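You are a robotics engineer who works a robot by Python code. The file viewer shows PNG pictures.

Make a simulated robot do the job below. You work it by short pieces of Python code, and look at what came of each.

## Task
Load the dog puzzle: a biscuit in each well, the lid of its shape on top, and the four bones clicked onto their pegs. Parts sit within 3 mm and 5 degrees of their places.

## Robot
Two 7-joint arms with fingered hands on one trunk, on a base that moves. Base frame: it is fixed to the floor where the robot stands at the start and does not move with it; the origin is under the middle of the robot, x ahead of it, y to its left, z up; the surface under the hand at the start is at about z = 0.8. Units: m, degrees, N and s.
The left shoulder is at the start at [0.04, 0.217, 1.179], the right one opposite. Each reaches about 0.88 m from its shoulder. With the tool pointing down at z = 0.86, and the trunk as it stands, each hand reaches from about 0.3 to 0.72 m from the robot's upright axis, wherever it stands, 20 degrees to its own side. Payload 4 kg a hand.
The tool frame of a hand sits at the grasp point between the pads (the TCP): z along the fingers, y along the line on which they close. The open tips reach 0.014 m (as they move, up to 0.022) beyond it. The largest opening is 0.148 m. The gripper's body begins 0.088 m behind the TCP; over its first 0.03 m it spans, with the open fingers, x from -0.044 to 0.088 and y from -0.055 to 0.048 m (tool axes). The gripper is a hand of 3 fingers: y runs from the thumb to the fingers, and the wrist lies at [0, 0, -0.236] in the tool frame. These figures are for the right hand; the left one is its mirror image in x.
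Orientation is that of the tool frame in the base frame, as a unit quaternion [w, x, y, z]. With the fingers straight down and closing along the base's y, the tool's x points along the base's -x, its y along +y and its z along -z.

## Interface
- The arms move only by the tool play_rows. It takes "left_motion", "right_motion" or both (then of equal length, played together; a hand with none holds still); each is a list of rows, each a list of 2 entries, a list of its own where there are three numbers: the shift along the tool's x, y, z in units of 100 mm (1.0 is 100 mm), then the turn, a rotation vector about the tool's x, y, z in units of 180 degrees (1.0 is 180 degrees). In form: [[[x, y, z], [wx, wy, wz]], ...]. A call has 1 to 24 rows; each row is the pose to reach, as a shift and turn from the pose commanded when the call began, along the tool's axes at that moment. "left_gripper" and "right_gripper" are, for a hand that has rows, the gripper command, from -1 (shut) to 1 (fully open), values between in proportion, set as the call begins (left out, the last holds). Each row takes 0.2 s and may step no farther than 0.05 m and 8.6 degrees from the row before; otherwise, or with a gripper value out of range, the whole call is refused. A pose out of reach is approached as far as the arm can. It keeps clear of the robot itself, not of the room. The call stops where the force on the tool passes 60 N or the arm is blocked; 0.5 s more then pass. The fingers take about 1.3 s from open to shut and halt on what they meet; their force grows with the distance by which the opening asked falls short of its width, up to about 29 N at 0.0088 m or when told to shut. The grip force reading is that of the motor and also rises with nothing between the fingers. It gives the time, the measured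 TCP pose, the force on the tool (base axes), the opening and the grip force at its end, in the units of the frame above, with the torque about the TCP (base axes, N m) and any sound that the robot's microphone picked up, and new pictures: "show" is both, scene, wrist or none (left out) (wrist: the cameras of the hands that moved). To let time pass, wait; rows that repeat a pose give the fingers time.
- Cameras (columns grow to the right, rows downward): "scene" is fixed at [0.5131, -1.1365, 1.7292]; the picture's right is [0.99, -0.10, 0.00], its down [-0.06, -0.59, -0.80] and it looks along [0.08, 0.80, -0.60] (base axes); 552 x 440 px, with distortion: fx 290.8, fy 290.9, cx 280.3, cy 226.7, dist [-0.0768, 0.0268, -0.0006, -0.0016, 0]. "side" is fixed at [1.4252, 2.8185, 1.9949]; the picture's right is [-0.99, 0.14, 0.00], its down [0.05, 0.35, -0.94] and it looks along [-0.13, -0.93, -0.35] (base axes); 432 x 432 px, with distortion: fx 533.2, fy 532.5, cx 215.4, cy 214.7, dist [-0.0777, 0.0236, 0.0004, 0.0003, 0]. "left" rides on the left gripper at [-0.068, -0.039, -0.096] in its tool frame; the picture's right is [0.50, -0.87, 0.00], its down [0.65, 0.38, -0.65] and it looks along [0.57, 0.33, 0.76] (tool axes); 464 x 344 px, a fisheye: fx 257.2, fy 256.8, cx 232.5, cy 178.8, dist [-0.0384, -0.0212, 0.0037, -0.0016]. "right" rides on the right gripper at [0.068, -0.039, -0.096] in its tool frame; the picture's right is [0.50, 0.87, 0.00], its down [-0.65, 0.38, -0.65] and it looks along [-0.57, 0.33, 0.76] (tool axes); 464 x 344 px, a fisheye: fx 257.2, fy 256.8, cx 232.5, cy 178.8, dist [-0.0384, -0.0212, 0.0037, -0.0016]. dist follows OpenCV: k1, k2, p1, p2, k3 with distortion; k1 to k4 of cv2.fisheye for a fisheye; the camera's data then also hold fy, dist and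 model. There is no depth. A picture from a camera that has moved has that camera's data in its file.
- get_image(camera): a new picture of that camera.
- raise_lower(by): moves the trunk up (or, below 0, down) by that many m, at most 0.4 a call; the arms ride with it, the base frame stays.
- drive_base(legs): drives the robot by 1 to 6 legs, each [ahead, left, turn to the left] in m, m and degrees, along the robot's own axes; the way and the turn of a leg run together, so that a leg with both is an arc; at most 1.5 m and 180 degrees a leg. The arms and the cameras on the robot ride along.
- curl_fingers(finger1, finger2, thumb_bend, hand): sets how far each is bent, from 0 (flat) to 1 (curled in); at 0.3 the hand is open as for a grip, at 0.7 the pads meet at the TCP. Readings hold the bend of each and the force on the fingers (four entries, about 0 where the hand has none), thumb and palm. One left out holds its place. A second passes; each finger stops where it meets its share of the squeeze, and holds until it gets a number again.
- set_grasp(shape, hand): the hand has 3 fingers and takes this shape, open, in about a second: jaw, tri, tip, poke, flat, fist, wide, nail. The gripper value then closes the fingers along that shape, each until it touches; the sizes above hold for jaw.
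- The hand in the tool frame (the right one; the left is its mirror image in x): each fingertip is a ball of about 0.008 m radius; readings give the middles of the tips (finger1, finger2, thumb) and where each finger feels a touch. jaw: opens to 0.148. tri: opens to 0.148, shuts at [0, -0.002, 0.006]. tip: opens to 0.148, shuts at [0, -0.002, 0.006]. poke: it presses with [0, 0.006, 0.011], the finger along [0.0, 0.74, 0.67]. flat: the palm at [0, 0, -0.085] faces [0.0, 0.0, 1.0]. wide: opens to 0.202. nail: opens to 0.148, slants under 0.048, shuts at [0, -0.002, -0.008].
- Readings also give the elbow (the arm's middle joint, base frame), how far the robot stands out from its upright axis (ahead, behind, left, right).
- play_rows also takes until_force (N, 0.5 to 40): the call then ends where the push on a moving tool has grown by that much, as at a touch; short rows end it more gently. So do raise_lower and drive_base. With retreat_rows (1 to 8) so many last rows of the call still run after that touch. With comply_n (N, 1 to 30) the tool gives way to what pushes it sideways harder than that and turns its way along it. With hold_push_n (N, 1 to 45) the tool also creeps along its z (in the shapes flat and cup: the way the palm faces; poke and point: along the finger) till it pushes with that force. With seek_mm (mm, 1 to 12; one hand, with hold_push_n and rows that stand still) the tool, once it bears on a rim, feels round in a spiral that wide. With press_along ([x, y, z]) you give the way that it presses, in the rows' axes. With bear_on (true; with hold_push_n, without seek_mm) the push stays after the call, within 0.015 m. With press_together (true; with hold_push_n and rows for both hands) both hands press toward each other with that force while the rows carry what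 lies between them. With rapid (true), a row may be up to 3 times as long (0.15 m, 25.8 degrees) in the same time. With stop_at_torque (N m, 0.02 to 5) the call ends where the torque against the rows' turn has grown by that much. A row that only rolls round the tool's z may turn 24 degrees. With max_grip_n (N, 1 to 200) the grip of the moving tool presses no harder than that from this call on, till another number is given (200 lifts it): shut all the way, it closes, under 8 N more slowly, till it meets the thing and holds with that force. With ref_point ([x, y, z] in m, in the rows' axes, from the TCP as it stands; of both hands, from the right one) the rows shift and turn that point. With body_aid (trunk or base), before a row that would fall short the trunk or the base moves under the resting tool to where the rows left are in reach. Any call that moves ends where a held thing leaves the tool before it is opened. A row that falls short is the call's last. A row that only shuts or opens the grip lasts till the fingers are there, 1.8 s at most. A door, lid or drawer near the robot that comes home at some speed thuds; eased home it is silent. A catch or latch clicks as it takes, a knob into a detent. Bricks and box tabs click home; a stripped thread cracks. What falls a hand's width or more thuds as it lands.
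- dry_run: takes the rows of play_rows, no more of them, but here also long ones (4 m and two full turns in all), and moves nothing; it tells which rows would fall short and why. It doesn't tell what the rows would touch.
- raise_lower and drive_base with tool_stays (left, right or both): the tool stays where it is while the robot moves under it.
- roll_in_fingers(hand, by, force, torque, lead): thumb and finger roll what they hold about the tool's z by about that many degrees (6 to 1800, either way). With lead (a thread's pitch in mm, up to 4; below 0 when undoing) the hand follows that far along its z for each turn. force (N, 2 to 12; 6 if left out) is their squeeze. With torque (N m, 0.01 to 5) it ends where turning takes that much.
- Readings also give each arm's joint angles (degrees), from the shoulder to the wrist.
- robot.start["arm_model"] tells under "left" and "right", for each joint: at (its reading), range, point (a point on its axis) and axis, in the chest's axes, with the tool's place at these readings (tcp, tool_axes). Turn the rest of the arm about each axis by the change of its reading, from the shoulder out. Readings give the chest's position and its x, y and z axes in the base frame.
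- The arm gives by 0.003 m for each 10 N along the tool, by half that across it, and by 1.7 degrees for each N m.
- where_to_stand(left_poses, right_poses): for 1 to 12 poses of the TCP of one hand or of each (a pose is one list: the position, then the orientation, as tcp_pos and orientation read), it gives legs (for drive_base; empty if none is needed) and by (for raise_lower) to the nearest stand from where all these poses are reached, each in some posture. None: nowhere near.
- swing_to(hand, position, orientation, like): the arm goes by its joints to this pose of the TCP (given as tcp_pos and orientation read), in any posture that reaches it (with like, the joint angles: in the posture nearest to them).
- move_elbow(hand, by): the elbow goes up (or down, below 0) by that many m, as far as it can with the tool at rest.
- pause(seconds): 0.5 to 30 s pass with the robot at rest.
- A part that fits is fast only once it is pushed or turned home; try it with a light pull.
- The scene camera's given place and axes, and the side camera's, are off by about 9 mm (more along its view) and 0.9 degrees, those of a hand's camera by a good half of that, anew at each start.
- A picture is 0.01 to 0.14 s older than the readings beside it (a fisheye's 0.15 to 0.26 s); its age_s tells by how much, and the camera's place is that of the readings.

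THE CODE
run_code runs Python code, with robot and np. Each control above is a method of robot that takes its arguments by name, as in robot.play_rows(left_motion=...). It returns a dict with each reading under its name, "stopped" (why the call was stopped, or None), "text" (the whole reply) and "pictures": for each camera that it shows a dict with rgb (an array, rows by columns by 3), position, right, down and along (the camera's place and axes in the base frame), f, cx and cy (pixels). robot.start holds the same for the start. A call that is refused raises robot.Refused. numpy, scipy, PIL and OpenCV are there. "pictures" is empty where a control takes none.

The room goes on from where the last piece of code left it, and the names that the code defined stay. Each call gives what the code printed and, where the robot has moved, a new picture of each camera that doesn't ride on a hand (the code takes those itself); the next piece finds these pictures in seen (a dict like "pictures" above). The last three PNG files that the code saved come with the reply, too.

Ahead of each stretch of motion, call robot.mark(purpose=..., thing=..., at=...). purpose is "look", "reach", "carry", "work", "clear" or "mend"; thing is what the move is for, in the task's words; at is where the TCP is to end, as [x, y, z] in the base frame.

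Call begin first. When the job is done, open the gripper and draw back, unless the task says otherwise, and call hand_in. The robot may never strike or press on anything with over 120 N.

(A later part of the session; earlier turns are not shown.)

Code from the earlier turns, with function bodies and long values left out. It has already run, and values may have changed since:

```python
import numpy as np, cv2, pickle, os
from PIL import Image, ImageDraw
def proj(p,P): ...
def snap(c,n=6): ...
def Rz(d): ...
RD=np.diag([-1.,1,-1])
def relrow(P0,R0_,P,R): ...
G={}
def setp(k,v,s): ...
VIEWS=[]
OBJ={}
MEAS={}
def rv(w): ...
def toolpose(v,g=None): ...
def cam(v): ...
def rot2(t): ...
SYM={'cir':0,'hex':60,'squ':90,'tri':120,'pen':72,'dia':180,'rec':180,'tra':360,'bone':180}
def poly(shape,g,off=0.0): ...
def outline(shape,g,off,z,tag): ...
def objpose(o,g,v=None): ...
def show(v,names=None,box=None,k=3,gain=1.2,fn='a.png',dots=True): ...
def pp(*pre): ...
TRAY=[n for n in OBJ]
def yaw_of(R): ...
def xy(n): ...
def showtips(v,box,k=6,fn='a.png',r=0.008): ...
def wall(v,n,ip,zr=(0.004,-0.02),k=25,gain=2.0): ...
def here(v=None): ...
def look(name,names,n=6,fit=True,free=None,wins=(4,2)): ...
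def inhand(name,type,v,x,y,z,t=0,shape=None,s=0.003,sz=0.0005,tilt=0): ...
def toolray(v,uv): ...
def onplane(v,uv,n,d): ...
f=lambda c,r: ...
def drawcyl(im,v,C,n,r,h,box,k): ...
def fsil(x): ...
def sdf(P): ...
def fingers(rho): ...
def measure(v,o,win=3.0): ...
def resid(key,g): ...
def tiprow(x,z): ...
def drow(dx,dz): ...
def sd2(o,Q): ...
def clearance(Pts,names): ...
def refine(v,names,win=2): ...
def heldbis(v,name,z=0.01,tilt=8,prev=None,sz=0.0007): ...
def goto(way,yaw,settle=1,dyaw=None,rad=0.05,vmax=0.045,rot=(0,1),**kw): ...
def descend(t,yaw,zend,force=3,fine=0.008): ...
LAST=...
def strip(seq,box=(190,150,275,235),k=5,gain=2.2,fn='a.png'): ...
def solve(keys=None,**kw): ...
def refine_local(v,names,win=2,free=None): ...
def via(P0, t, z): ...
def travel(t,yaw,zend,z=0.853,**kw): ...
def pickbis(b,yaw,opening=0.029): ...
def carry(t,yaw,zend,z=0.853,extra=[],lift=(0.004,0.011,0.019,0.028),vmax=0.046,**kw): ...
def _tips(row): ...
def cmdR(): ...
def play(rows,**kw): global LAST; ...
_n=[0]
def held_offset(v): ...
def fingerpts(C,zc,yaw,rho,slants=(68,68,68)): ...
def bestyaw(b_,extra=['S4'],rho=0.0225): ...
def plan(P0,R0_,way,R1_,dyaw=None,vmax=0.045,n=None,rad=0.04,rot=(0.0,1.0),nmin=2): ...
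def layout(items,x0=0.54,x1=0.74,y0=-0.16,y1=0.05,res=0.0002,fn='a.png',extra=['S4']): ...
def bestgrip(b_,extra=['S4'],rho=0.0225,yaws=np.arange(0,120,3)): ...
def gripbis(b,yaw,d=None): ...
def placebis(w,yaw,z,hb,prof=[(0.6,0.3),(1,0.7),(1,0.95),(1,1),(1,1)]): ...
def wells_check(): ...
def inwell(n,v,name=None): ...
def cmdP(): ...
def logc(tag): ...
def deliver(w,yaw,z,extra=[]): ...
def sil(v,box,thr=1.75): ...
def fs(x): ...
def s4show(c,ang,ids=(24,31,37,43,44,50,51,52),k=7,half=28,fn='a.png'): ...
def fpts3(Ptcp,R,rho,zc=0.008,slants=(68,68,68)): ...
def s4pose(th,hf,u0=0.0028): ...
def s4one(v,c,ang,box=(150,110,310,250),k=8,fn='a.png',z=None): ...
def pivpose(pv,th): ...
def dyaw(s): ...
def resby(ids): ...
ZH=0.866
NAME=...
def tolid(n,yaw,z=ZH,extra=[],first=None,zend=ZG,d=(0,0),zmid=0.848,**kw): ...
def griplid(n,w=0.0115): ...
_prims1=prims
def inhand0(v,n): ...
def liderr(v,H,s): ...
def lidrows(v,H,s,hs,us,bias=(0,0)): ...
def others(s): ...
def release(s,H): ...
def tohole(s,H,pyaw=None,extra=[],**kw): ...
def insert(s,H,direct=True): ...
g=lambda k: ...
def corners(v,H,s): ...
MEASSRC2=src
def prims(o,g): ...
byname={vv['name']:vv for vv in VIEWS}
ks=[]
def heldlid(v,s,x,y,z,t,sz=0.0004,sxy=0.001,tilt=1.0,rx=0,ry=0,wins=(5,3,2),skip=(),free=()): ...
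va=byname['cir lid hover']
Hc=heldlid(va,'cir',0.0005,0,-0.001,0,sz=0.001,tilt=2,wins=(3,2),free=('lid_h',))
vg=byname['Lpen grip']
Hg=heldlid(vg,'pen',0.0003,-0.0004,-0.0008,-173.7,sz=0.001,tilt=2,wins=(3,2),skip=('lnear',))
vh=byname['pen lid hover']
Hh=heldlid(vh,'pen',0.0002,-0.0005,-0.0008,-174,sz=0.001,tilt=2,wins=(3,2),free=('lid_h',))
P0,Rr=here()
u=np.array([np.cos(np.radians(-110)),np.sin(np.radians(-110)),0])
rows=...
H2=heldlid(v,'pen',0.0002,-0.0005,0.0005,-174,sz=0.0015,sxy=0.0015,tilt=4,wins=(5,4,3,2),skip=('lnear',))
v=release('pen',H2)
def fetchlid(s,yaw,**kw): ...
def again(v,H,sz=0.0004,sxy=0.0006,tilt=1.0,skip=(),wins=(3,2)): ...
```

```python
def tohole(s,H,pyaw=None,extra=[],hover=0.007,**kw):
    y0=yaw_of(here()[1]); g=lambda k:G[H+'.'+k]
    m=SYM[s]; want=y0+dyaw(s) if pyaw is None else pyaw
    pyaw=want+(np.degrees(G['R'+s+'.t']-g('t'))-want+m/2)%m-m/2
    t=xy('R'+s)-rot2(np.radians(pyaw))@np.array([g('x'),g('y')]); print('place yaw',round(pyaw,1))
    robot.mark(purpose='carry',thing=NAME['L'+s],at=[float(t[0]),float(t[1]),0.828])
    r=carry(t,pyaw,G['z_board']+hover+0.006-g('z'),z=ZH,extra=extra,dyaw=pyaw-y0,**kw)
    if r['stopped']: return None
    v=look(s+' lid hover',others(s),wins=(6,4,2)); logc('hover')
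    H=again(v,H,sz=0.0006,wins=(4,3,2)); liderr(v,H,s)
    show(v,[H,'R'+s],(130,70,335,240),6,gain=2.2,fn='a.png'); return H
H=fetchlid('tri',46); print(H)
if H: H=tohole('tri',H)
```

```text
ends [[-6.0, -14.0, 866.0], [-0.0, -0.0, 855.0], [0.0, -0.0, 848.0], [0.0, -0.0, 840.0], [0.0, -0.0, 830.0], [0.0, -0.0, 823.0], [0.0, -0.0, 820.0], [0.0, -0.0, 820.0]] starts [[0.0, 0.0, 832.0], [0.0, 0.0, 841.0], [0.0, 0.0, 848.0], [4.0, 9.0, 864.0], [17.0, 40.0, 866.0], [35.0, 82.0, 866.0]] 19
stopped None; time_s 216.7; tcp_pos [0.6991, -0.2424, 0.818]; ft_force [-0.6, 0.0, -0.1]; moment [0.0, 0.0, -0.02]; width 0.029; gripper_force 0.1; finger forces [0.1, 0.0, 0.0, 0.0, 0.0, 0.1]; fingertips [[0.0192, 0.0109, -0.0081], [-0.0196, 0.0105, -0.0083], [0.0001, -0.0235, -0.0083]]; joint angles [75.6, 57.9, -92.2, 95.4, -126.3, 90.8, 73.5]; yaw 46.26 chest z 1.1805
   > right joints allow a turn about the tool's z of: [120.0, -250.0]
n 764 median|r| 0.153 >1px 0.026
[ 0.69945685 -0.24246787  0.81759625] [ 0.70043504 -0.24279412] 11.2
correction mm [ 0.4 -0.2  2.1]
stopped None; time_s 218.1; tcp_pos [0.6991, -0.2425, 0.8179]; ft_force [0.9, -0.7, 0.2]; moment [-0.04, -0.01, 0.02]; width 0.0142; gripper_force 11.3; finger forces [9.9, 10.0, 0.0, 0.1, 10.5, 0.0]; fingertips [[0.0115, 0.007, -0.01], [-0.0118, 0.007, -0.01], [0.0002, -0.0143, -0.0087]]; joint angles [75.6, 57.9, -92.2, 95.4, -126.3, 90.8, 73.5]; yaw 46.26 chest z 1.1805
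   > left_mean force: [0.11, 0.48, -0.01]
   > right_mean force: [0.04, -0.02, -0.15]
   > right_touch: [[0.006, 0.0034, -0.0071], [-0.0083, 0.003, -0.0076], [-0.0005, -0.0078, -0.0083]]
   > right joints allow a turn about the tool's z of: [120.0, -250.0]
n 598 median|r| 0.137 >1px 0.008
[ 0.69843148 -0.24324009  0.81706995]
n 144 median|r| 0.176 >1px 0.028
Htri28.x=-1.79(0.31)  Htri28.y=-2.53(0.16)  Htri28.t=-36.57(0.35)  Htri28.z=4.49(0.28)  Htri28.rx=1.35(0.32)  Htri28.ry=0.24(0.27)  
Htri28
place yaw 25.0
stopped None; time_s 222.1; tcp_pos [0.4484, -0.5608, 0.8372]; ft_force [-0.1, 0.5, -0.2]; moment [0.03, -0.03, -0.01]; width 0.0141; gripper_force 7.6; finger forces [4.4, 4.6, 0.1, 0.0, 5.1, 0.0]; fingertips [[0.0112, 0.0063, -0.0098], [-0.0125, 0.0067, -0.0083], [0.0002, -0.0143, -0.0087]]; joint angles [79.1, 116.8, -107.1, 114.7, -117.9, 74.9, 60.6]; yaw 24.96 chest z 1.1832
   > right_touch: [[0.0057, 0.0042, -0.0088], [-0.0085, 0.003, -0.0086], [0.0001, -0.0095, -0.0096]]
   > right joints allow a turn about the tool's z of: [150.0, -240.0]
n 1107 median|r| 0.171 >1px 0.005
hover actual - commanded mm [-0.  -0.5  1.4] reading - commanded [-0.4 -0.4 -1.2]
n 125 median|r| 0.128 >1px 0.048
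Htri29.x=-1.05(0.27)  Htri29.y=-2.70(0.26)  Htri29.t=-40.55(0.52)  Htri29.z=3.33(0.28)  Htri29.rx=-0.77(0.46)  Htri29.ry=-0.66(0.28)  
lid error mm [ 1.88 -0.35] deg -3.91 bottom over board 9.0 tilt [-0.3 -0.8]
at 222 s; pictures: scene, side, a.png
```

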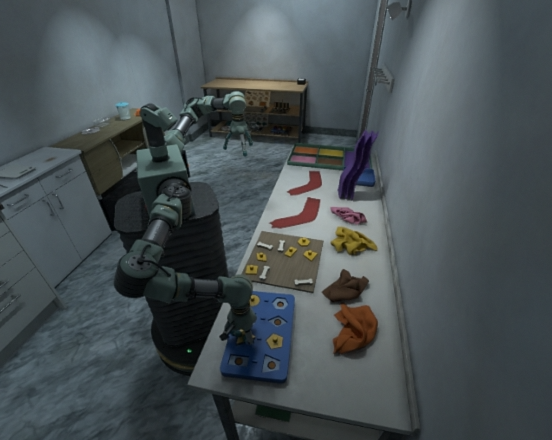

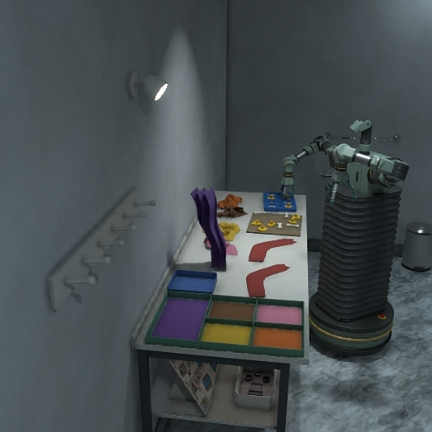

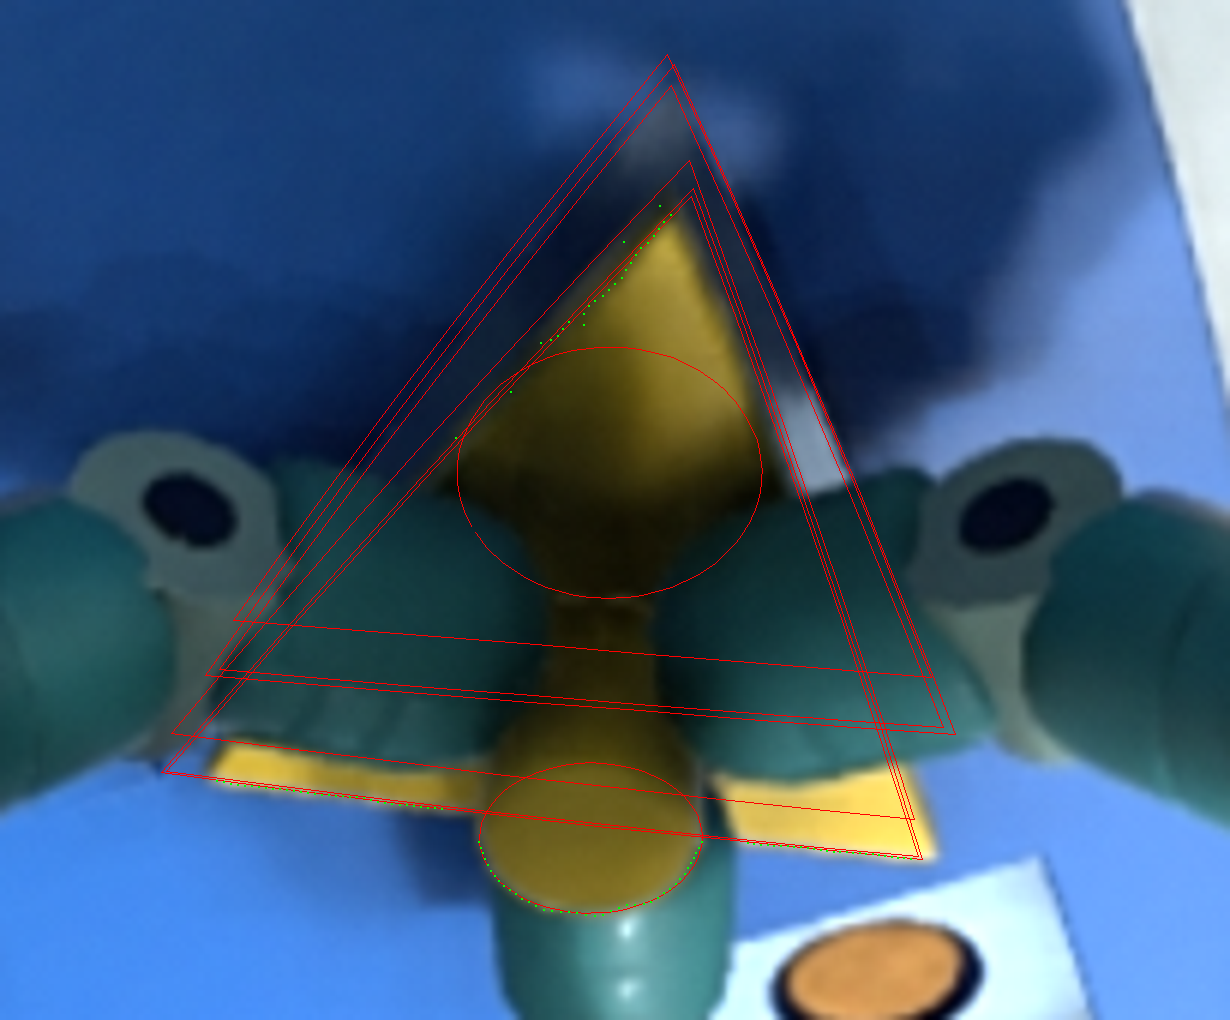

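```python
from scipy.optimize import least_squares
def cornerfit(v,s,pts,t0,knob=None,z0=0.002):
    p=cam(v); Pt,Rt=toolpose(v); Rt=Rt@RD; V=poly(s,G,0.0001)
    def W(x,Q):
        R=rv([x[4],x[5],0])@Rz(np.degrees(x[3])); return Pt+(x[:3]+Q@R.T)@Rt.T
    x0=np.array([0,-0.0005,z0,np.radians(t0),0,0]); V3=np.c_[V,np.zeros(len(V))]
    uv0=proj(p,W(x0,V3)); idx=[int(np.argmin(np.linalg.norm(uv0-q,axis=1))) for q in pts]
    def f(x):
        r=[((proj(p,W(x,V3[idx]))-pts)/0.7).ravel(),[(x[2]-z0)/0.002]]
        if knob is not None: r.append(((proj(p,W(x,np.array([[0,0,G['kf_h']]])))-knob)/0.4).ravel())
        return np.concatenate(r)
    so=least_squares(f,x0,x_scale=[1e-3]*3+[.02]*3); print((so.x[:3]*1000).round(2),np.degrees(so.x[3:]).round(2),so.fun.round(1)); return so.x
v=VIEWS[-1]; tp=lambda q:(np.array(q)+0.5)/6-0.5+[130,70]
x=cornerfit(v,'tri',tp([[207,781],[938,860],[676,205]]),-35,knob=tp([591,838]))
H=heldlid(v,'tri',x[0],x[1],x[2],np.degrees(x[3]),sz=0.001,sxy=0.001,tilt=2,rx=x[4],ry=x[5],wins=(2.5,2)); liderr(v,H,'tri')
show(v,[H],(130,70,335,240),6,gain=2.4,fn='a.png')
Image.fromarray(np.hstack([np.array(show(a_,['Ltri'],(140,70,325,240),4,gain=2.6,fn=None,dots=False)) for a_ in VIEWS[-3:-1]])).save('b.png')
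```

```text
Traceback (most recent call last):
  File "code122", line 15, in <module>
    x=cornerfit(v,'tri',tp([[207,781],[938,860],[676,205]]),-35,knob=tp([591,838]))
  File "code122", line 8, in cornerfit
    uv0=proj(p,W(x0,V3)); idx=[int(np.argmin(np.linalg.norm(uv0-q,axis=1))) for q in pts]
               ~^^^^^^^
  File "code122", line 6, in W
    R=rv([x[4],x[5],0])@Rz(np.degrees(x[3])); return Pt+(x[:3]+Q@R.T)@Rt.T
      ~~^^^^^^^^^^^^^^^
  File "code9", line 12, in rv
    t=np.sqrt(w@w)
              ~^~
TypeError: unsupported operand type(s) for @: 'list' and 'list'
at 222 s; pictures: none, as the robot has not moved
```

```python
_rv0=rv
def rv(w): return _rv0(np.asarray(w,float))
x=cornerfit(v,'tri',tp([[207,781],[938,860],[676,205]]),-35,knob=tp([591,838]))
H=heldlid(v,'tri',x[0],x[1],x[2],np.degrees(x[3]),sz=0.001,sxy=0.001,tilt=2,rx=x[4],ry=x[5],wins=(2.5,2)); liderr(v,H,'tri')
show(v,[H],(130,70,335,240),6,gain=2.4,fn='a.png')
Image.fromarray(np.hstack([np.array(show(a_,['Ltri'],(140,70,325,240),4,gain=2.6,fn=None,dots=False)) for a_ in VIEWS[-3:-1]])).save('b.png')
```

```text
[ 0.83 -0.49  0.86] [-37.49   2.31  -0.5 ] [-1.1 -0.6  0.9  0.4 -0.5  0.7 -0.6  0.4 -0.3]
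n 125 median|r| 0.098 >1px 0.064
Htri30.x=1.06(0.36)  Htri30.y=-0.90(0.37)  Htri30.t=-37.89(0.67)  Htri30.z=1.06(0.39)  Htri30.rx=1.28(0.56)  Htri30.ry=0.65(0.38)  
lid error mm [2.81 2.32] deg -1.24 bottom over board 6.7 tilt [1.  1.3]
at 222 s; pictures: a.png, b.png
```

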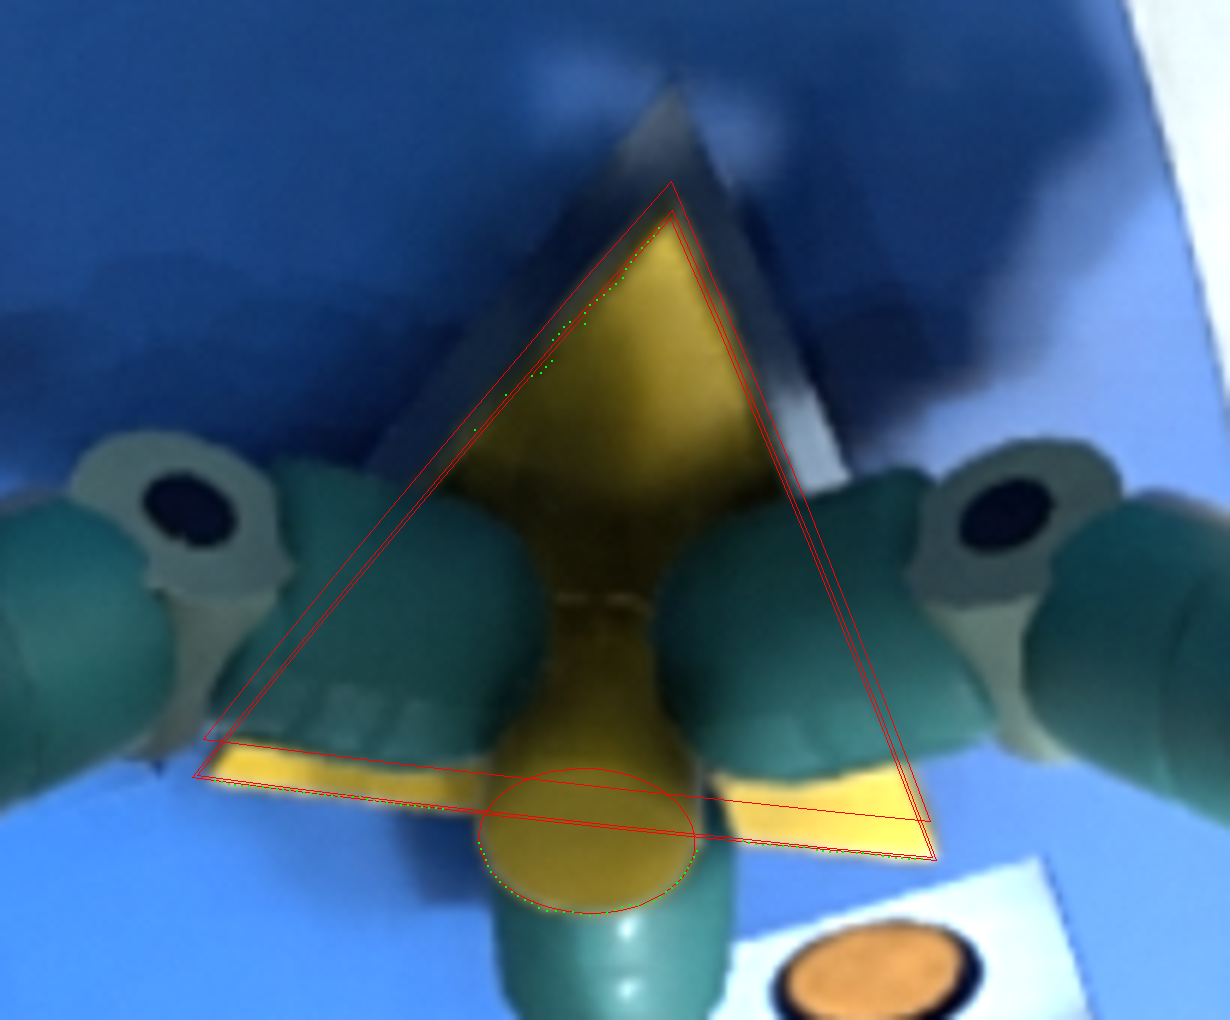

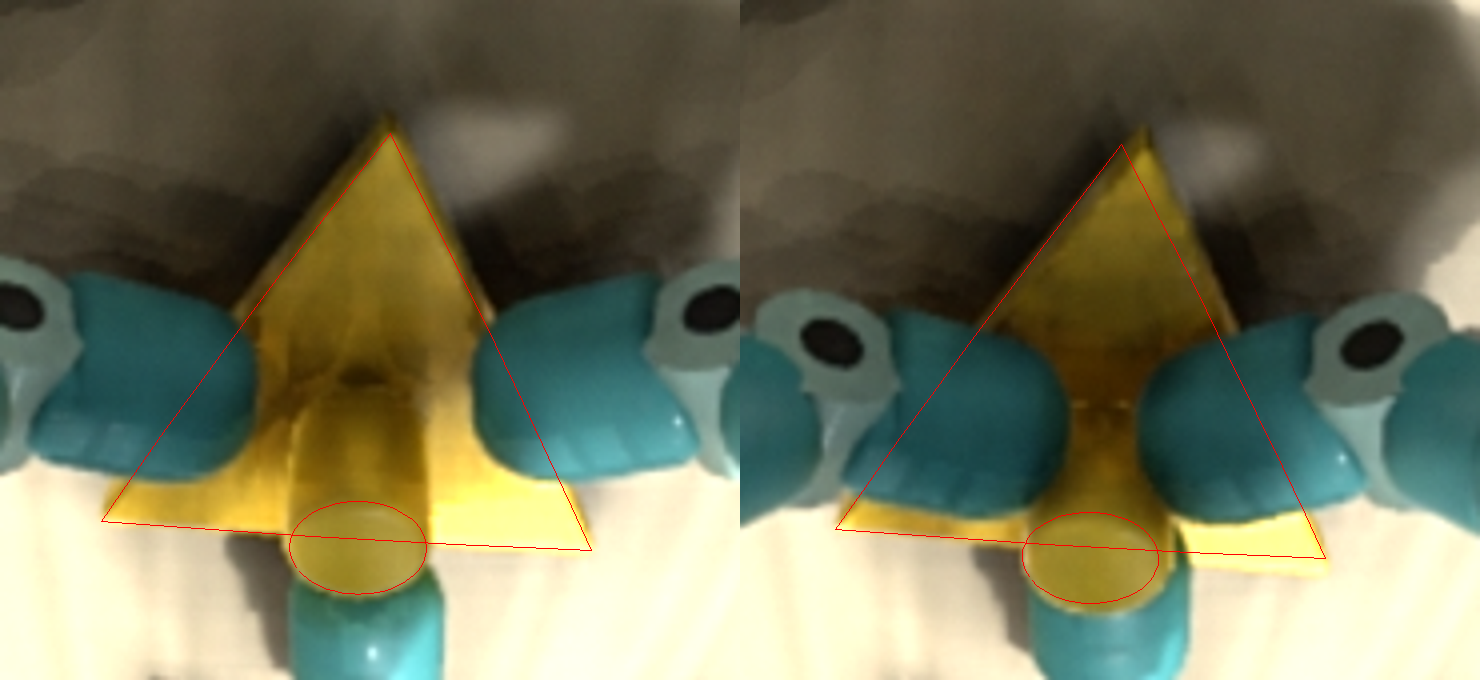

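```python
src=MEASSRC2
src=src.replace("if 'lfar' not in v['CH']: v['CH']['lfar']=v['CH']['lnear']=img@np.array([0.7,0.4,-1.1])","v['CH']['lfar']=v['CH']['lnear']=img@np.array([0.4,0.0,-1.5])")
src=src.replace("if tag=='lnear': ok&=(facing>0)&((wallpx>3.0)|(wallpx<0.7))","if tag=='lnear': ok&=(facing>0)")
src=src.replace("((ci[:,0]>1.6*ci[:,2])&(ci[:,1]>0.55*ci[:,0])&(ci[:,0]>18)&(co[:,0]<1.55*co[:,2]+4))","((ci[:,0]>1.25*ci[:,2])&(ci[:,1]>0.55*ci[:,0])&(ci[:,0]>10)&(co[:,0]<1.55*co[:,2]+4))")
src=src.replace("(2.0 if tag in('peg','lnear','lfar','ltop') else 3.5)","(2.0 if tag in('peg','lnear','lfar') else 3.0)")
MEASSRC3=src; exec(src)
# recalibrate the silhouette sizes on the three hover pictures
for k in [k for k in MEAS if k[1][0]=='H']: MEAS.pop(k)
v['p']['rgb']=(v['p']['rgb']+2*snap('right',12)['rgb'])/3; v.pop('CH')
hs=[(va,Hc),(vh,Hh),(v,H)]
for win in (2.5,2):
    for a_,nm in hs: measure(a_,OBJ[nm],win)
    solve([(a_['id'],nm) for a_,nm in hs],free=lambda u:u.split('.')[0] in (Hc,Hh,H) and '.' in u or u in('lid_h','hl_off'))
for x_ in ('lid_h','hl_off',Hc+'.',Hh+'.',H+'.'): pp(x_)
liderr(va,Hc,'cir'); liderr(vh,Hh,'pen'); liderr(v,H,'tri')
show(v,[H],(130,70,335,240),6,gain=2.4,fn='a.png')
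Image.fromarray(np.hstack([np.array(show(a_,[nm],(170,100,295,235),6,gain=2.6,fn=None)) for a_,nm in hs[:2]])).save('b.png')
```

```text
n 563 median|r| 0.207 >1px 0.036
n 568 median|r| 0.213 >1px 0.044
lid_h=5.89(0.20)  
hl_off=-0.26(0.07)  
Hcir23.x=-0.01(0.11)  Hcir23.y=-0.48(0.07)  Hcir23.t=0.00(0.06)  Hcir23.z=-0.44(0.14)  Hcir23.rx=0.80(0.21)  Hcir23.ry=0.20(0.23)  
Hpen25.x=0.00(0.12)  Hpen25.y=-0.87(0.08)  Hpen25.t=-174.21(0.25)  Hpen25.z=-0.34(0.14)  Hpen25.rx=1.21(0.24)  Hpen25.ry=-0.39(0.25)  
Htri30.x=1.46(0.13)  Htri30.y=-0.29(0.10)  Htri30.t=-37.20(0.14)  Htri30.z=0.59(0.17)  Htri30.rx=2.02(0.22)  Htri30.ry=1.10(0.20)  
lid error mm [ 0.21 -0.73] deg 0.0 bottom over board 7.3 tilt [0.2 1.1]
lid error mm [-1.05  0.36] deg -0.47 bottom over board 5.4 tilt [0.7 0.9]
lid error mm [2.83 3.1 ] deg -0.53 bottom over board 6.3 tilt [1.5 2. ]
at 222 s; pictures: a.png, b.png
```

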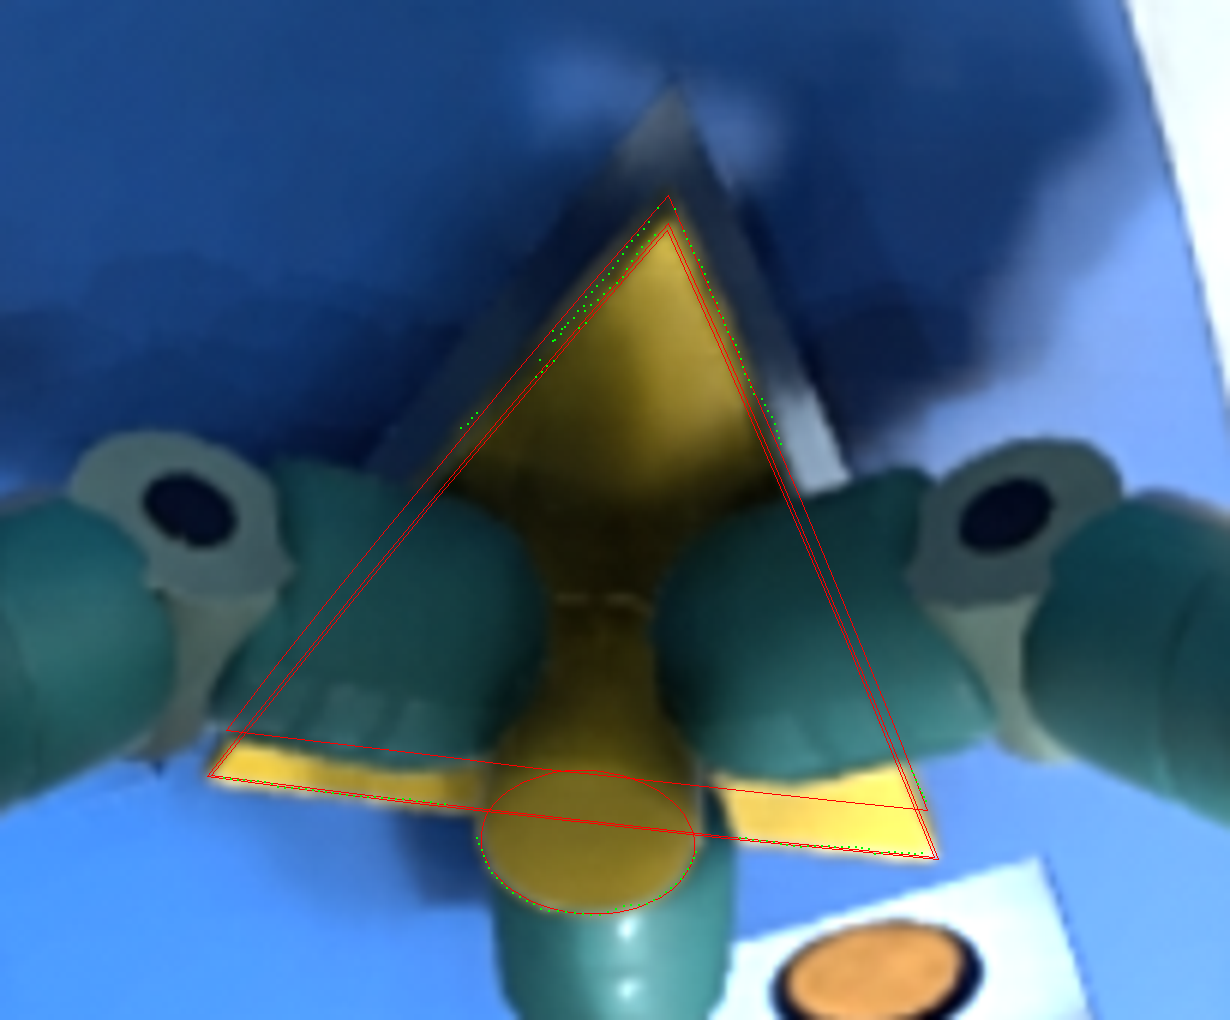

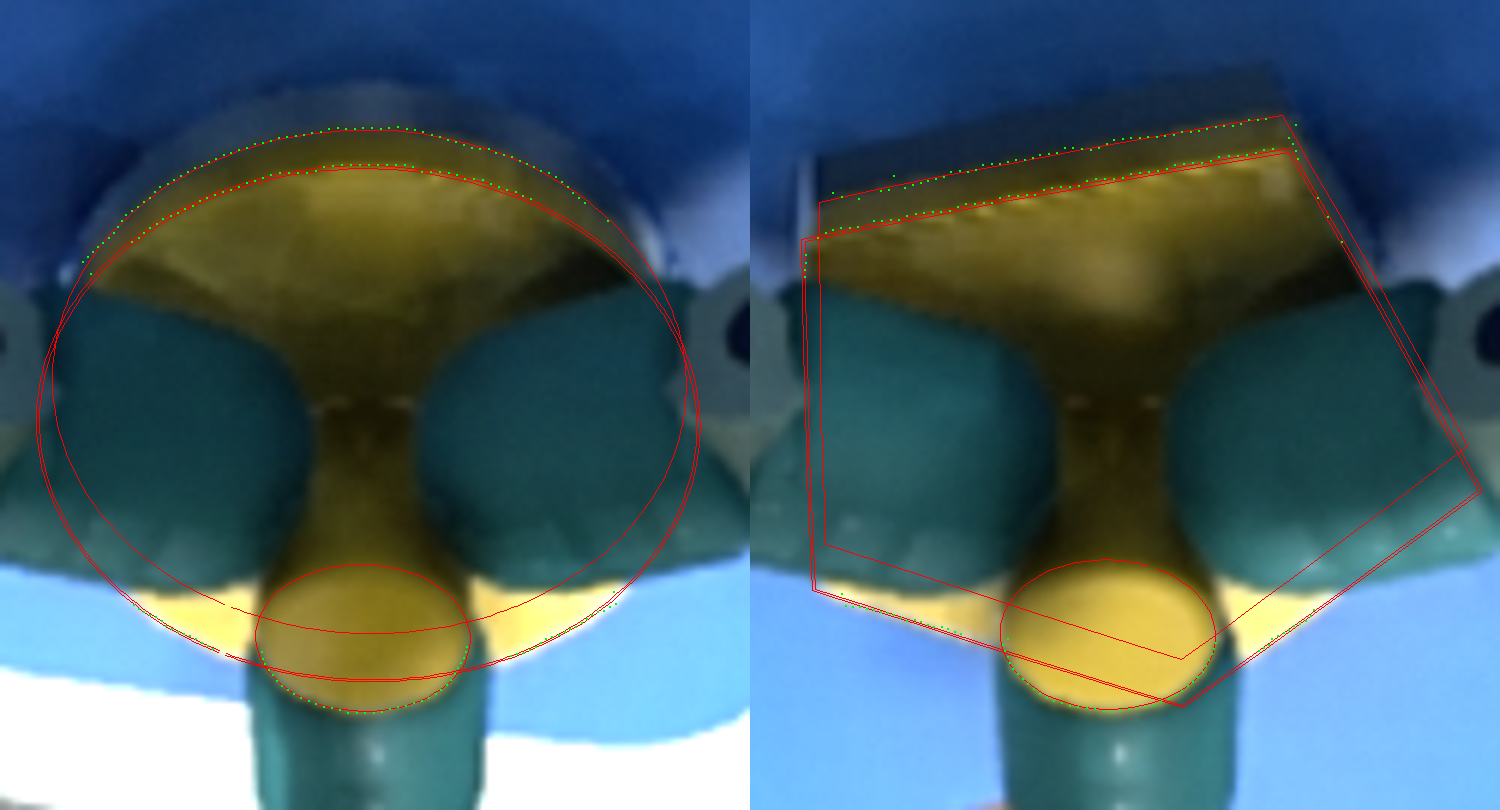

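```python
src=MEASSRC3.replace("v['CH']['lfar']=v['CH']['lnear']=img@np.array([0.4,0.0,-1.5])","v['CH']['lnear']=img@np.array([0.4,0.0,-1.5]); v['CH']['lfar']=img@np.array([0.8,0.4,-0.9])")
MEASSRC4=src; exec(src)
setp('hn_off',0.0001,0.0002); setp('hl_off',0.00025,0.0001)
def prims(o,g):
    if o['type']=='hlid':
        s=o['shape']
        return outline(s,g,g['hl_off'],0,'lfar')+outline(s,g,g['hn_off'],-g['lid_h'],'lnear')+outline(s,g,0,0,'ltop')+[('arc',(np.zeros(2),g['kf_r'],0,2*np.pi),g['kf_h'],'kfar')]
    return _prims1(o,g)
for win in (2.5,2):
    for a_,nm in hs: measure(a_,OBJ[nm],win)
    solve([(a_['id'],nm) for a_,nm in hs],free=lambda u:u.split('.')[0] in (Hc,Hh,H) and '.' in u or u in('lid_h','hl_off','hn_off'))
for x_ in ('lid_h','hl_off','hn_off',Hc+'.',Hh+'.',H+'.'): pp(x_)
liderr(va,Hc,'cir'); liderr(vh,Hh,'pen'); liderr(v,H,'tri')
show(v,[H],(130,70,335,240),6,gain=2.4,fn='a.png')
```

```text
n 567 median|r| 0.167 >1px 0.046
n 572 median|r| 0.177 >1px 0.051
lid_h=5.58(0.24)  
hl_off=0.18(0.09)  
hn_off=-0.13(0.11)  
Hcir23.x=-0.05(0.12)  Hcir23.y=-0.46(0.07)  Hcir23.t=0.00(0.06)  Hcir23.z=-0.50(0.14)  Hcir23.rx=0.73(0.21)  Hcir23.ry=0.51(0.24)  
Hpen25.x=-0.07(0.13)  Hpen25.y=-0.91(0.08)  Hpen25.t=-174.32(0.25)  Hpen25.z=-0.37(0.15)  Hpen25.rx=0.90(0.24)  Hpen25.ry=-0.06(0.25)  
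Htri30.x=1.56(0.18)  Htri30.y=-0.28(0.12)  Htri30.t=-37.17(0.14)  Htri30.z=0.56(0.19)  Htri30.rx=2.01(0.21)  Htri30.ry=0.89(0.21)  
lid error mm [ 0.17 -0.79] deg 0.0 bottom over board 7.2 tilt [-0.1  1.2]
lid error mm [-1.05  0.23] deg -0.58 bottom over board 5.4 tilt [0.3 0.9]
lid error mm [2.94 3.16] deg -0.5 bottom over board 6.3 tilt [1.6 1.8]
at 222 s; pictures: a.png
```

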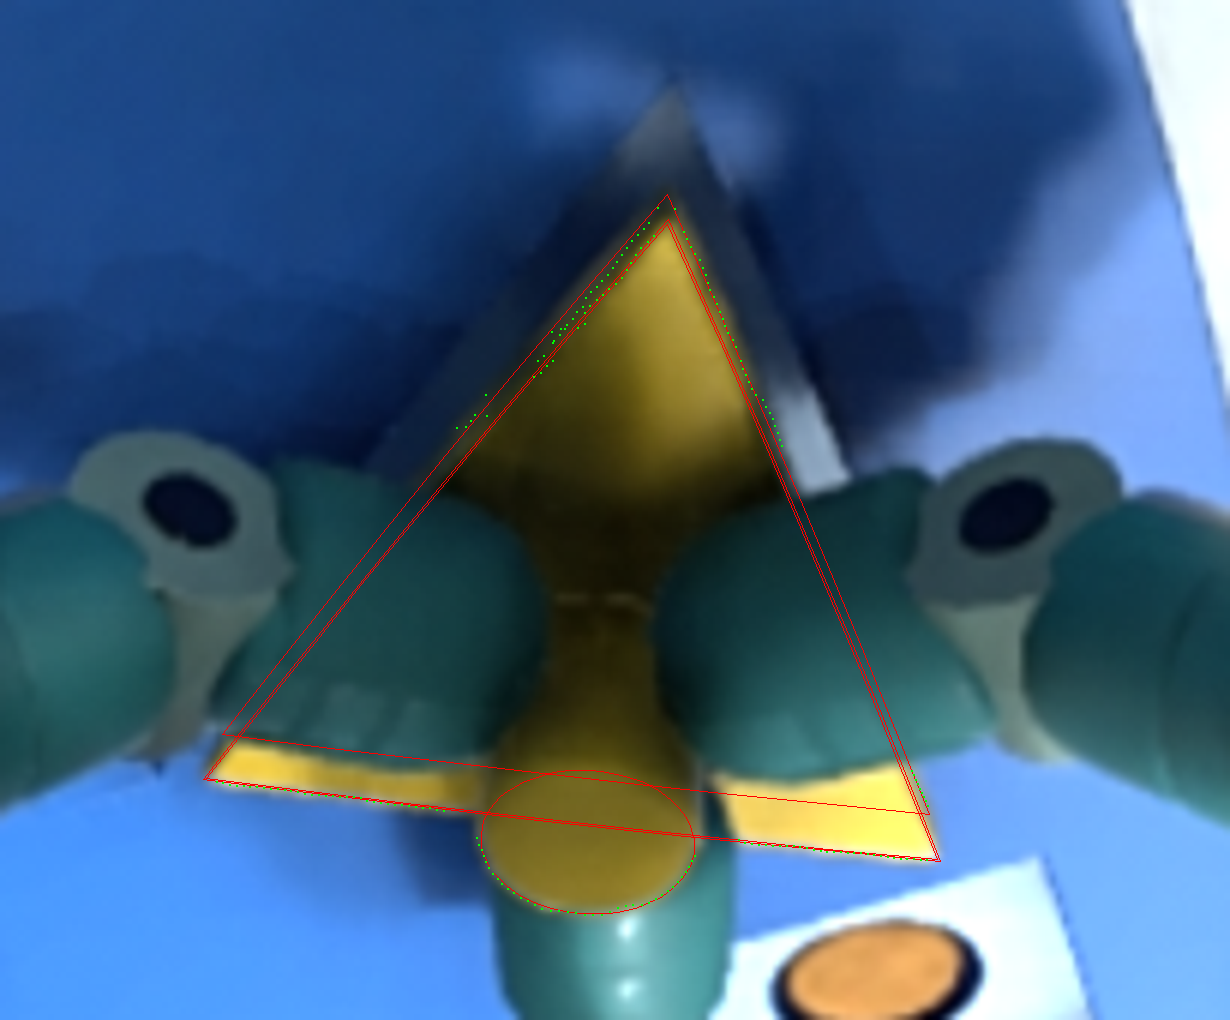

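```python
def prims(o,g):
    if o['type']=='hlid':
        s=o['shape']; d=g[o['name']+'.s'] if o['name']+'.s' in G else 0.0; k=g[o['name']+'.k'] if o['name']+'.k' in G else 0.0
        return outline(s,g,g['hl_off']+d,0,'lfar')+outline(s,g,g['hn_off']+d,-g['lid_h'],'lnear')+outline(s,g,d,0,'ltop')+[('arc',(np.zeros(2),g['kf_r']+k,0,2*np.pi),g['kf_h'],'kfar')]
    return _prims1(o,g)
def heldlid(v,s,x,y,z,t,sz=0.0005,sxy=0.00035,tilt=1.5,rx=0,ry=0,wins=(5,3,2),skip=(),free=(),prior=(0.0002,-0.0006),zp=None):
    _n[0]+=1; nm='H%s%d'%(s,_n[0]); o=inhand(nm,'hlid',v,prior[0],prior[1],z if zp is None else zp,t,shape=s,s=sxy,sz=sz,tilt=tilt); o['skip']=skip; o['zp']=z if zp is None else zp
    G[nm+'.x'],G[nm+'.y'],G[nm+'.z'],G[nm+'.rx'],G[nm+'.ry']=x,y,z,rx,ry; setp(nm+'.s',0.0,0.0005); setp(nm+'.k',0.0,0.0002)
    for win in wins:
        k=measure(v,o,win)
        if k: solve([(v['id'],nm)],free=lambda u:u.startswith(nm+'.') or u in free,verbose=(win==wins[-1]))
    print(nm,' '.join('%s=%.2f'%(k,G[nm+'.'+k]*(1000 if k in 'xyzsk' else 57.296)) for k in ('x','y','z','t','rx','ry','s','k'))); return nm
def again(v,H,sz=0.0005,sxy=0.00035,tilt=2.0,skip=(),wins=(3,2),zp=None):
    g=lambda k:G[H+'.'+k]
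    return heldlid(v,OBJ[H]['shape'],g('x'),g('y'),g('z'),np.degrees(g('t')),sz=sz,sxy=sxy,rx=g('rx'),ry=g('ry'),wins=wins,tilt=tilt,skip=skip,zp=OBJ[H].get('zp') if zp is None else zp)
liderr(va,again(va,Hc,zp=-0.0005),'cir'); liderr(vh,again(vh,Hh,zp=-0.0005),'pen')
H=again(v,H,zp=0.0021); liderr(v,H,'tri')
show(v,[H],(130,70,335,240),6,gain=2.4,fn='a.png')
```

```text
n 193 median|r| 0.158 >1px 0.0
Hcir31 x=-0.07 y=-0.47 z=-0.42 t=-0.00 rx=0.59 ry=0.73 s=0.05 k=-0.12
lid error mm [ 0.17 -0.84] deg 0.0 bottom over board 7.3 tilt [-0.4  1.2]
n 190 median|r| 0.222 >1px 0.037
Hpen32 x=-0.05 y=-0.93 z=-0.42 t=-174.22 rx=1.31 ry=-0.59 s=-0.17 k=0.12
lid error mm [-1.03  0.3 ] deg -0.48 bottom over board 5.3 tilt [1.  0.9]
n 198 median|r| 0.263 >1px 0.106
Htri33 x=0.33 y=-0.74 z=1.94 t=-36.96 rx=2.72 ry=0.12 s=-0.51 k=-0.12
lid error mm [2.07 2.32] deg -0.28 bottom over board 7.6 tilt [2.6 1.4]
at 222 s; pictures: a.png
```

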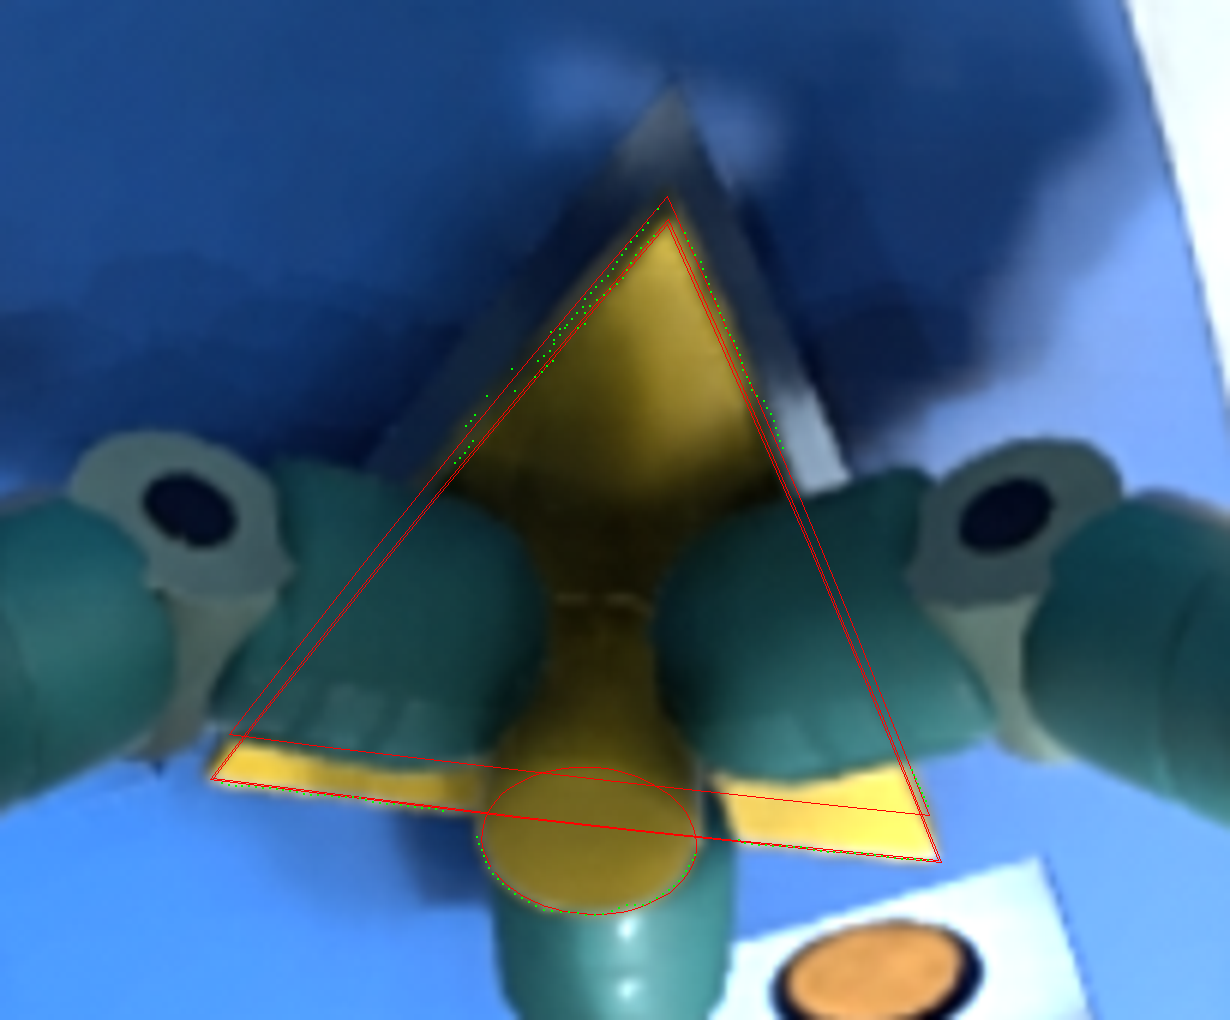

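```python
def lower(s,H,h=0.0027):
    v=VIEWS[-1]; b=objpose(OBJ[H],G,v)[0][2]-0.006-G['z_board']
    r=play(lidrows(v,H,s,[b*0.7+h*0.3,b*0.25+h*0.75,h,h],[0.6,1,1,1]))
    v=look(s+' lid low',others(s),wins=(4,2),n=10); H=again(v,H); e,a,b,_=liderr(v,H,s); logc('low')
    show(v,[H,'R'+s],(130,70,335,240),6,gain=2.4,fn='a.png'); return H
H=lower('tri',H)
```

```text
lid error mm [2.07 2.32] deg -0.28 bottom over board 7.6 tilt [2.6 1.4]
stopped None; time_s 223.1; tcp_pos [0.4462, -0.5624, 0.8333]; ft_force [-0.7, -0.2, -0.6]; moment [-0.01, -0.01, 0.01]; width 0.0141; gripper_force 7.8; finger forces [4.3, 4.6, 0.0, 0.0, 5.2, 0.0]; fingertips [[0.0112, 0.0063, -0.0098], [-0.0125, 0.0067, -0.0083], [0.0002, -0.0143, -0.0087]]; joint angles [79.2, 117.4, -108.6, 116.1, -120.7, 72.9, 63.1]; yaw 25.43 chest z 1.1832
   > right_touch: [[0.0064, 0.0045, -0.0093], [-0.0084, 0.0026, -0.0096], [-0.0008, -0.009, -0.0092]]
   > right joints allow a turn about the tool's z of: [150.0, -250.0]
n 1173 median|r| 0.165 >1px 0.003
n 185 median|r| 0.169 >1px 0.103
Htri34 x=0.42 y=-1.15 z=1.85 t=-37.51 rx=2.23 ry=-0.48 s=-0.45 k=-0.03
lid error mm [-0.01  0.12] deg -0.41 bottom over board 1.4 tilt [ 0.6 -0.5]
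low actual - commanded mm [-0.   0.1  0.9] reading - commanded [-0.1  0.3  0.6]
at 223 s; pictures: scene, side, a.png
```

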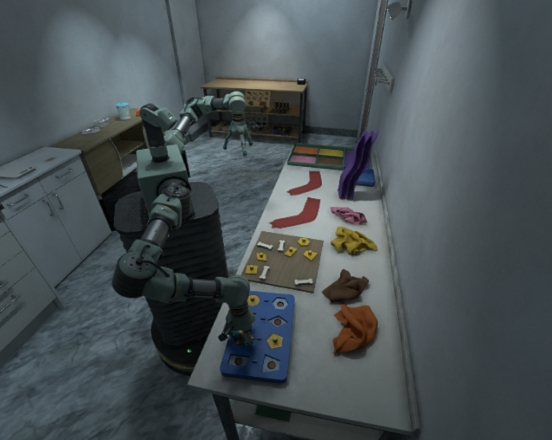

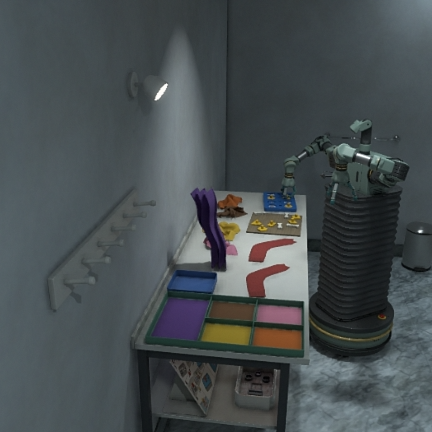

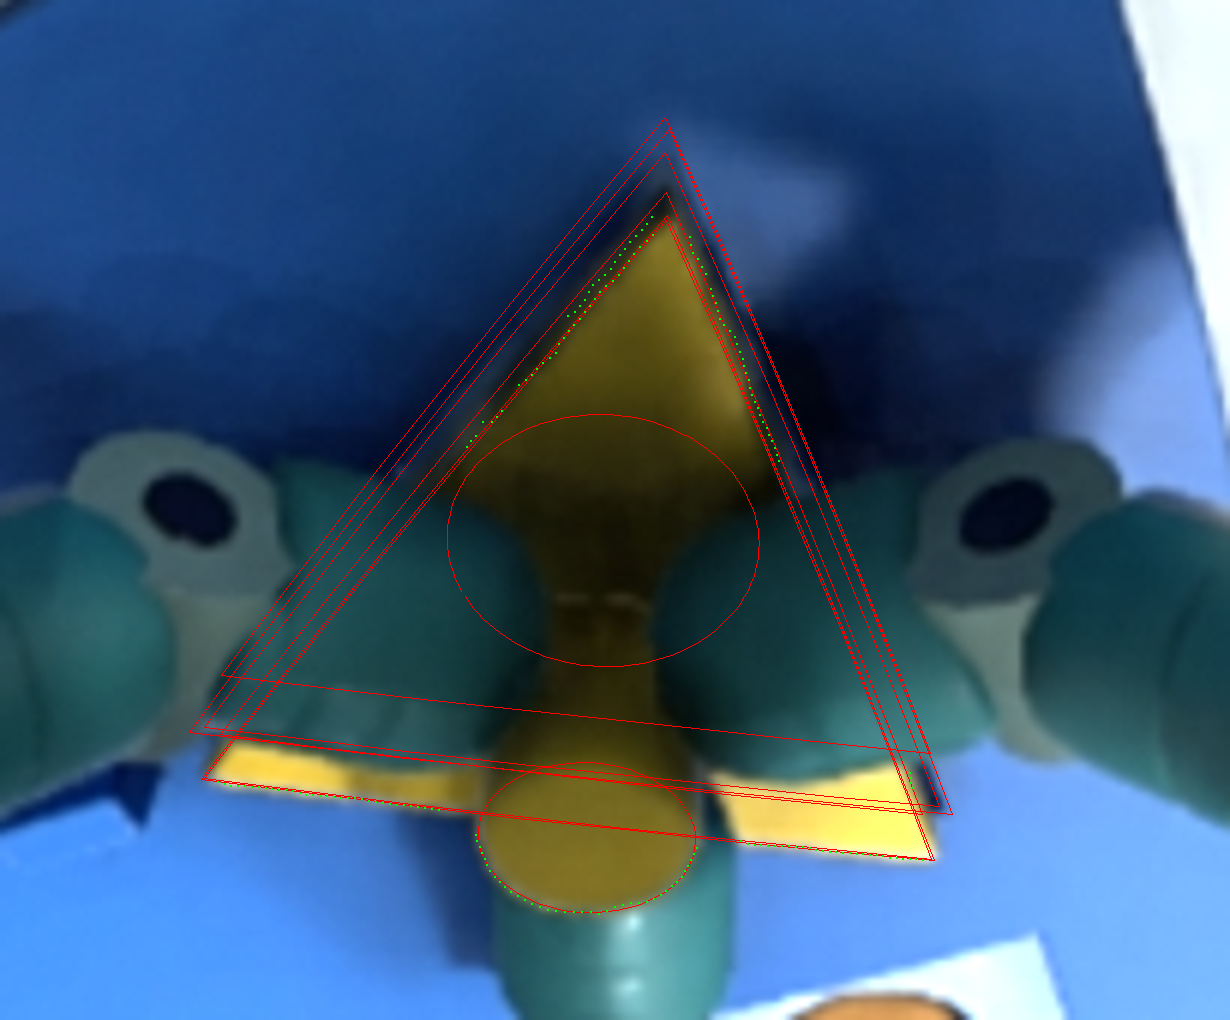

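```python
def insert(s,H):
    v=VIEWS[-1]; b=objpose(OBJ[H],G,v)[0][2]-0.006-G['z_board']; e,a,_,_=liderr(v,H,s)
    pre=[b,b-0.0004] if np.linalg.norm(e)>0.0004 else [b-0.0005]
    hs=pre+[h for h in (0.0008,-0.001,-0.0035,-0.0055,-0.007,-0.008,-0.009) if h<pre[-1]-0.0005]
    r=play(lidrows(v,H,s,hs,[1]*len(hs)),until_force=5)
    return seated(s,H)
def seated(s,H):
    v=look(s+' lid in',others(s),wins=(4,2)); P,R=objpose(OBJ[H],G,v); top=P[2]-G['z_board']; print('lid top over board by the old in-hand pose',round(top*1000,1))
    H2=again(v,H,sz=0.001,sxy=0.0006,tilt=3,skip=('lnear',),wins=(4,3,2)); e,a,b,R=liderr(v,H2,s)
    ok=top<0.0005 and b[2]-G['z_board']<-0.0052 and np.degrees(np.arccos(R[2,2]))<2.0
    if ok: v=release(s,H2); show(v,['P'+s],(130,70,335,240),6,gain=2.2,fn='a.png')
    else: corners(v,H2,s) if s!='cir' else 0; show(v,[H2],(130,70,335,240),6,gain=2.4,fn='a.png')
    return ok,H2
ok,H2=insert('tri',H); print(ok)
```

```text
lid error mm [-0.01  0.12] deg -0.41 bottom over board 1.4 tilt [ 0.6 -0.5]
lid error mm [-0.01  0.12] deg -0.41 bottom over board 1.4 tilt [ 0.6 -0.5]
stopped stopped in row 7 (right hand): the force on the tool changed by as much as was asked; the commanded pose now lies on the row's line, as far along as the tool got; time_s 225.1; tcp_pos [0.4467, -0.5626, 0.8262]; ft_force [-0.3, -0.1, 0.8]; moment [0.03, 0.03, -0.02]; width 0.0148; gripper_force 9.6; finger forces [6.4, 7.1, 0.0, 0.0, 6.8, 0.0]; fingertips [[0.0112, 0.0063, -0.0098], [-0.012, 0.0066, -0.0096], [0.0006, -0.0148, -0.0098]]; joint angles [79.3, 116.8, -109.9, 115.5, -120.7, 71.5, 63.7]; yaw 25.54 chest z 1.1831
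   > right_touch: [[0.0055, 0.0032, -0.0076], [-0.008, 0.0033, -0.0078], [0.0001, -0.0093, -0.0104]]
   > right joints allow a turn about the tool's z of: [150.0, -250.0]
   > stopped in row 7 (right hand): the force on the tool changed by as much as was asked; the commanded pose now lies on the row's line, as far along as the tool got
n 1144 median|r| 0.187 >1px 0.002
lid top over board by the old in-hand pose -0.3
n 132 median|r| 0.097 >1px 0.008
Htri35 x=0.86 y=-0.78 z=2.38 t=-36.40 rx=3.12 ry=-0.81 s=-0.85 k=-0.05
lid error mm [0.41 0.47] deg 0.71 bottom over board -5.7 tilt [ 1.6 -0.4]
stopped None; time_s 226.7; tcp_pos [0.4474, -0.5629, 0.8273]; ft_force [0.8, -0.4, 3.9]; moment [0.04, 0.05, 0.02]; width 0.0316; gripper_force 8.9; finger forces [2.1, 2.3, 0.0, 0.0, 0.1, 0.0]; fingertips [[0.0212, 0.0118, -0.0088], [-0.0217, 0.0119, -0.0078], [-0.0001, -0.0224, -0.0073]]; joint angles [79.3, 116.9, -109.7, 115.5, -120.6, 71.8, 63.5]; yaw 25.43 chest z 1.1825
   > left_mean force: [0.1, -0.01, 0.07]
   > right_mean force: [-0.14, -0.11, 2.8]
   > right_touch: [[0.0201, 0.0131, -0.0013], [-0.0201, 0.0128, -0.0009], -]
   > right joints allow a turn about the tool's z of: [150.0, -250.0]
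n 1170 median|r| 0.183 >1px 0.003
Ptri offset mm [0.9 1. ] deg -0.1 top over board -1.0
True
at 227 s; pictures: scene, side, a.png
```

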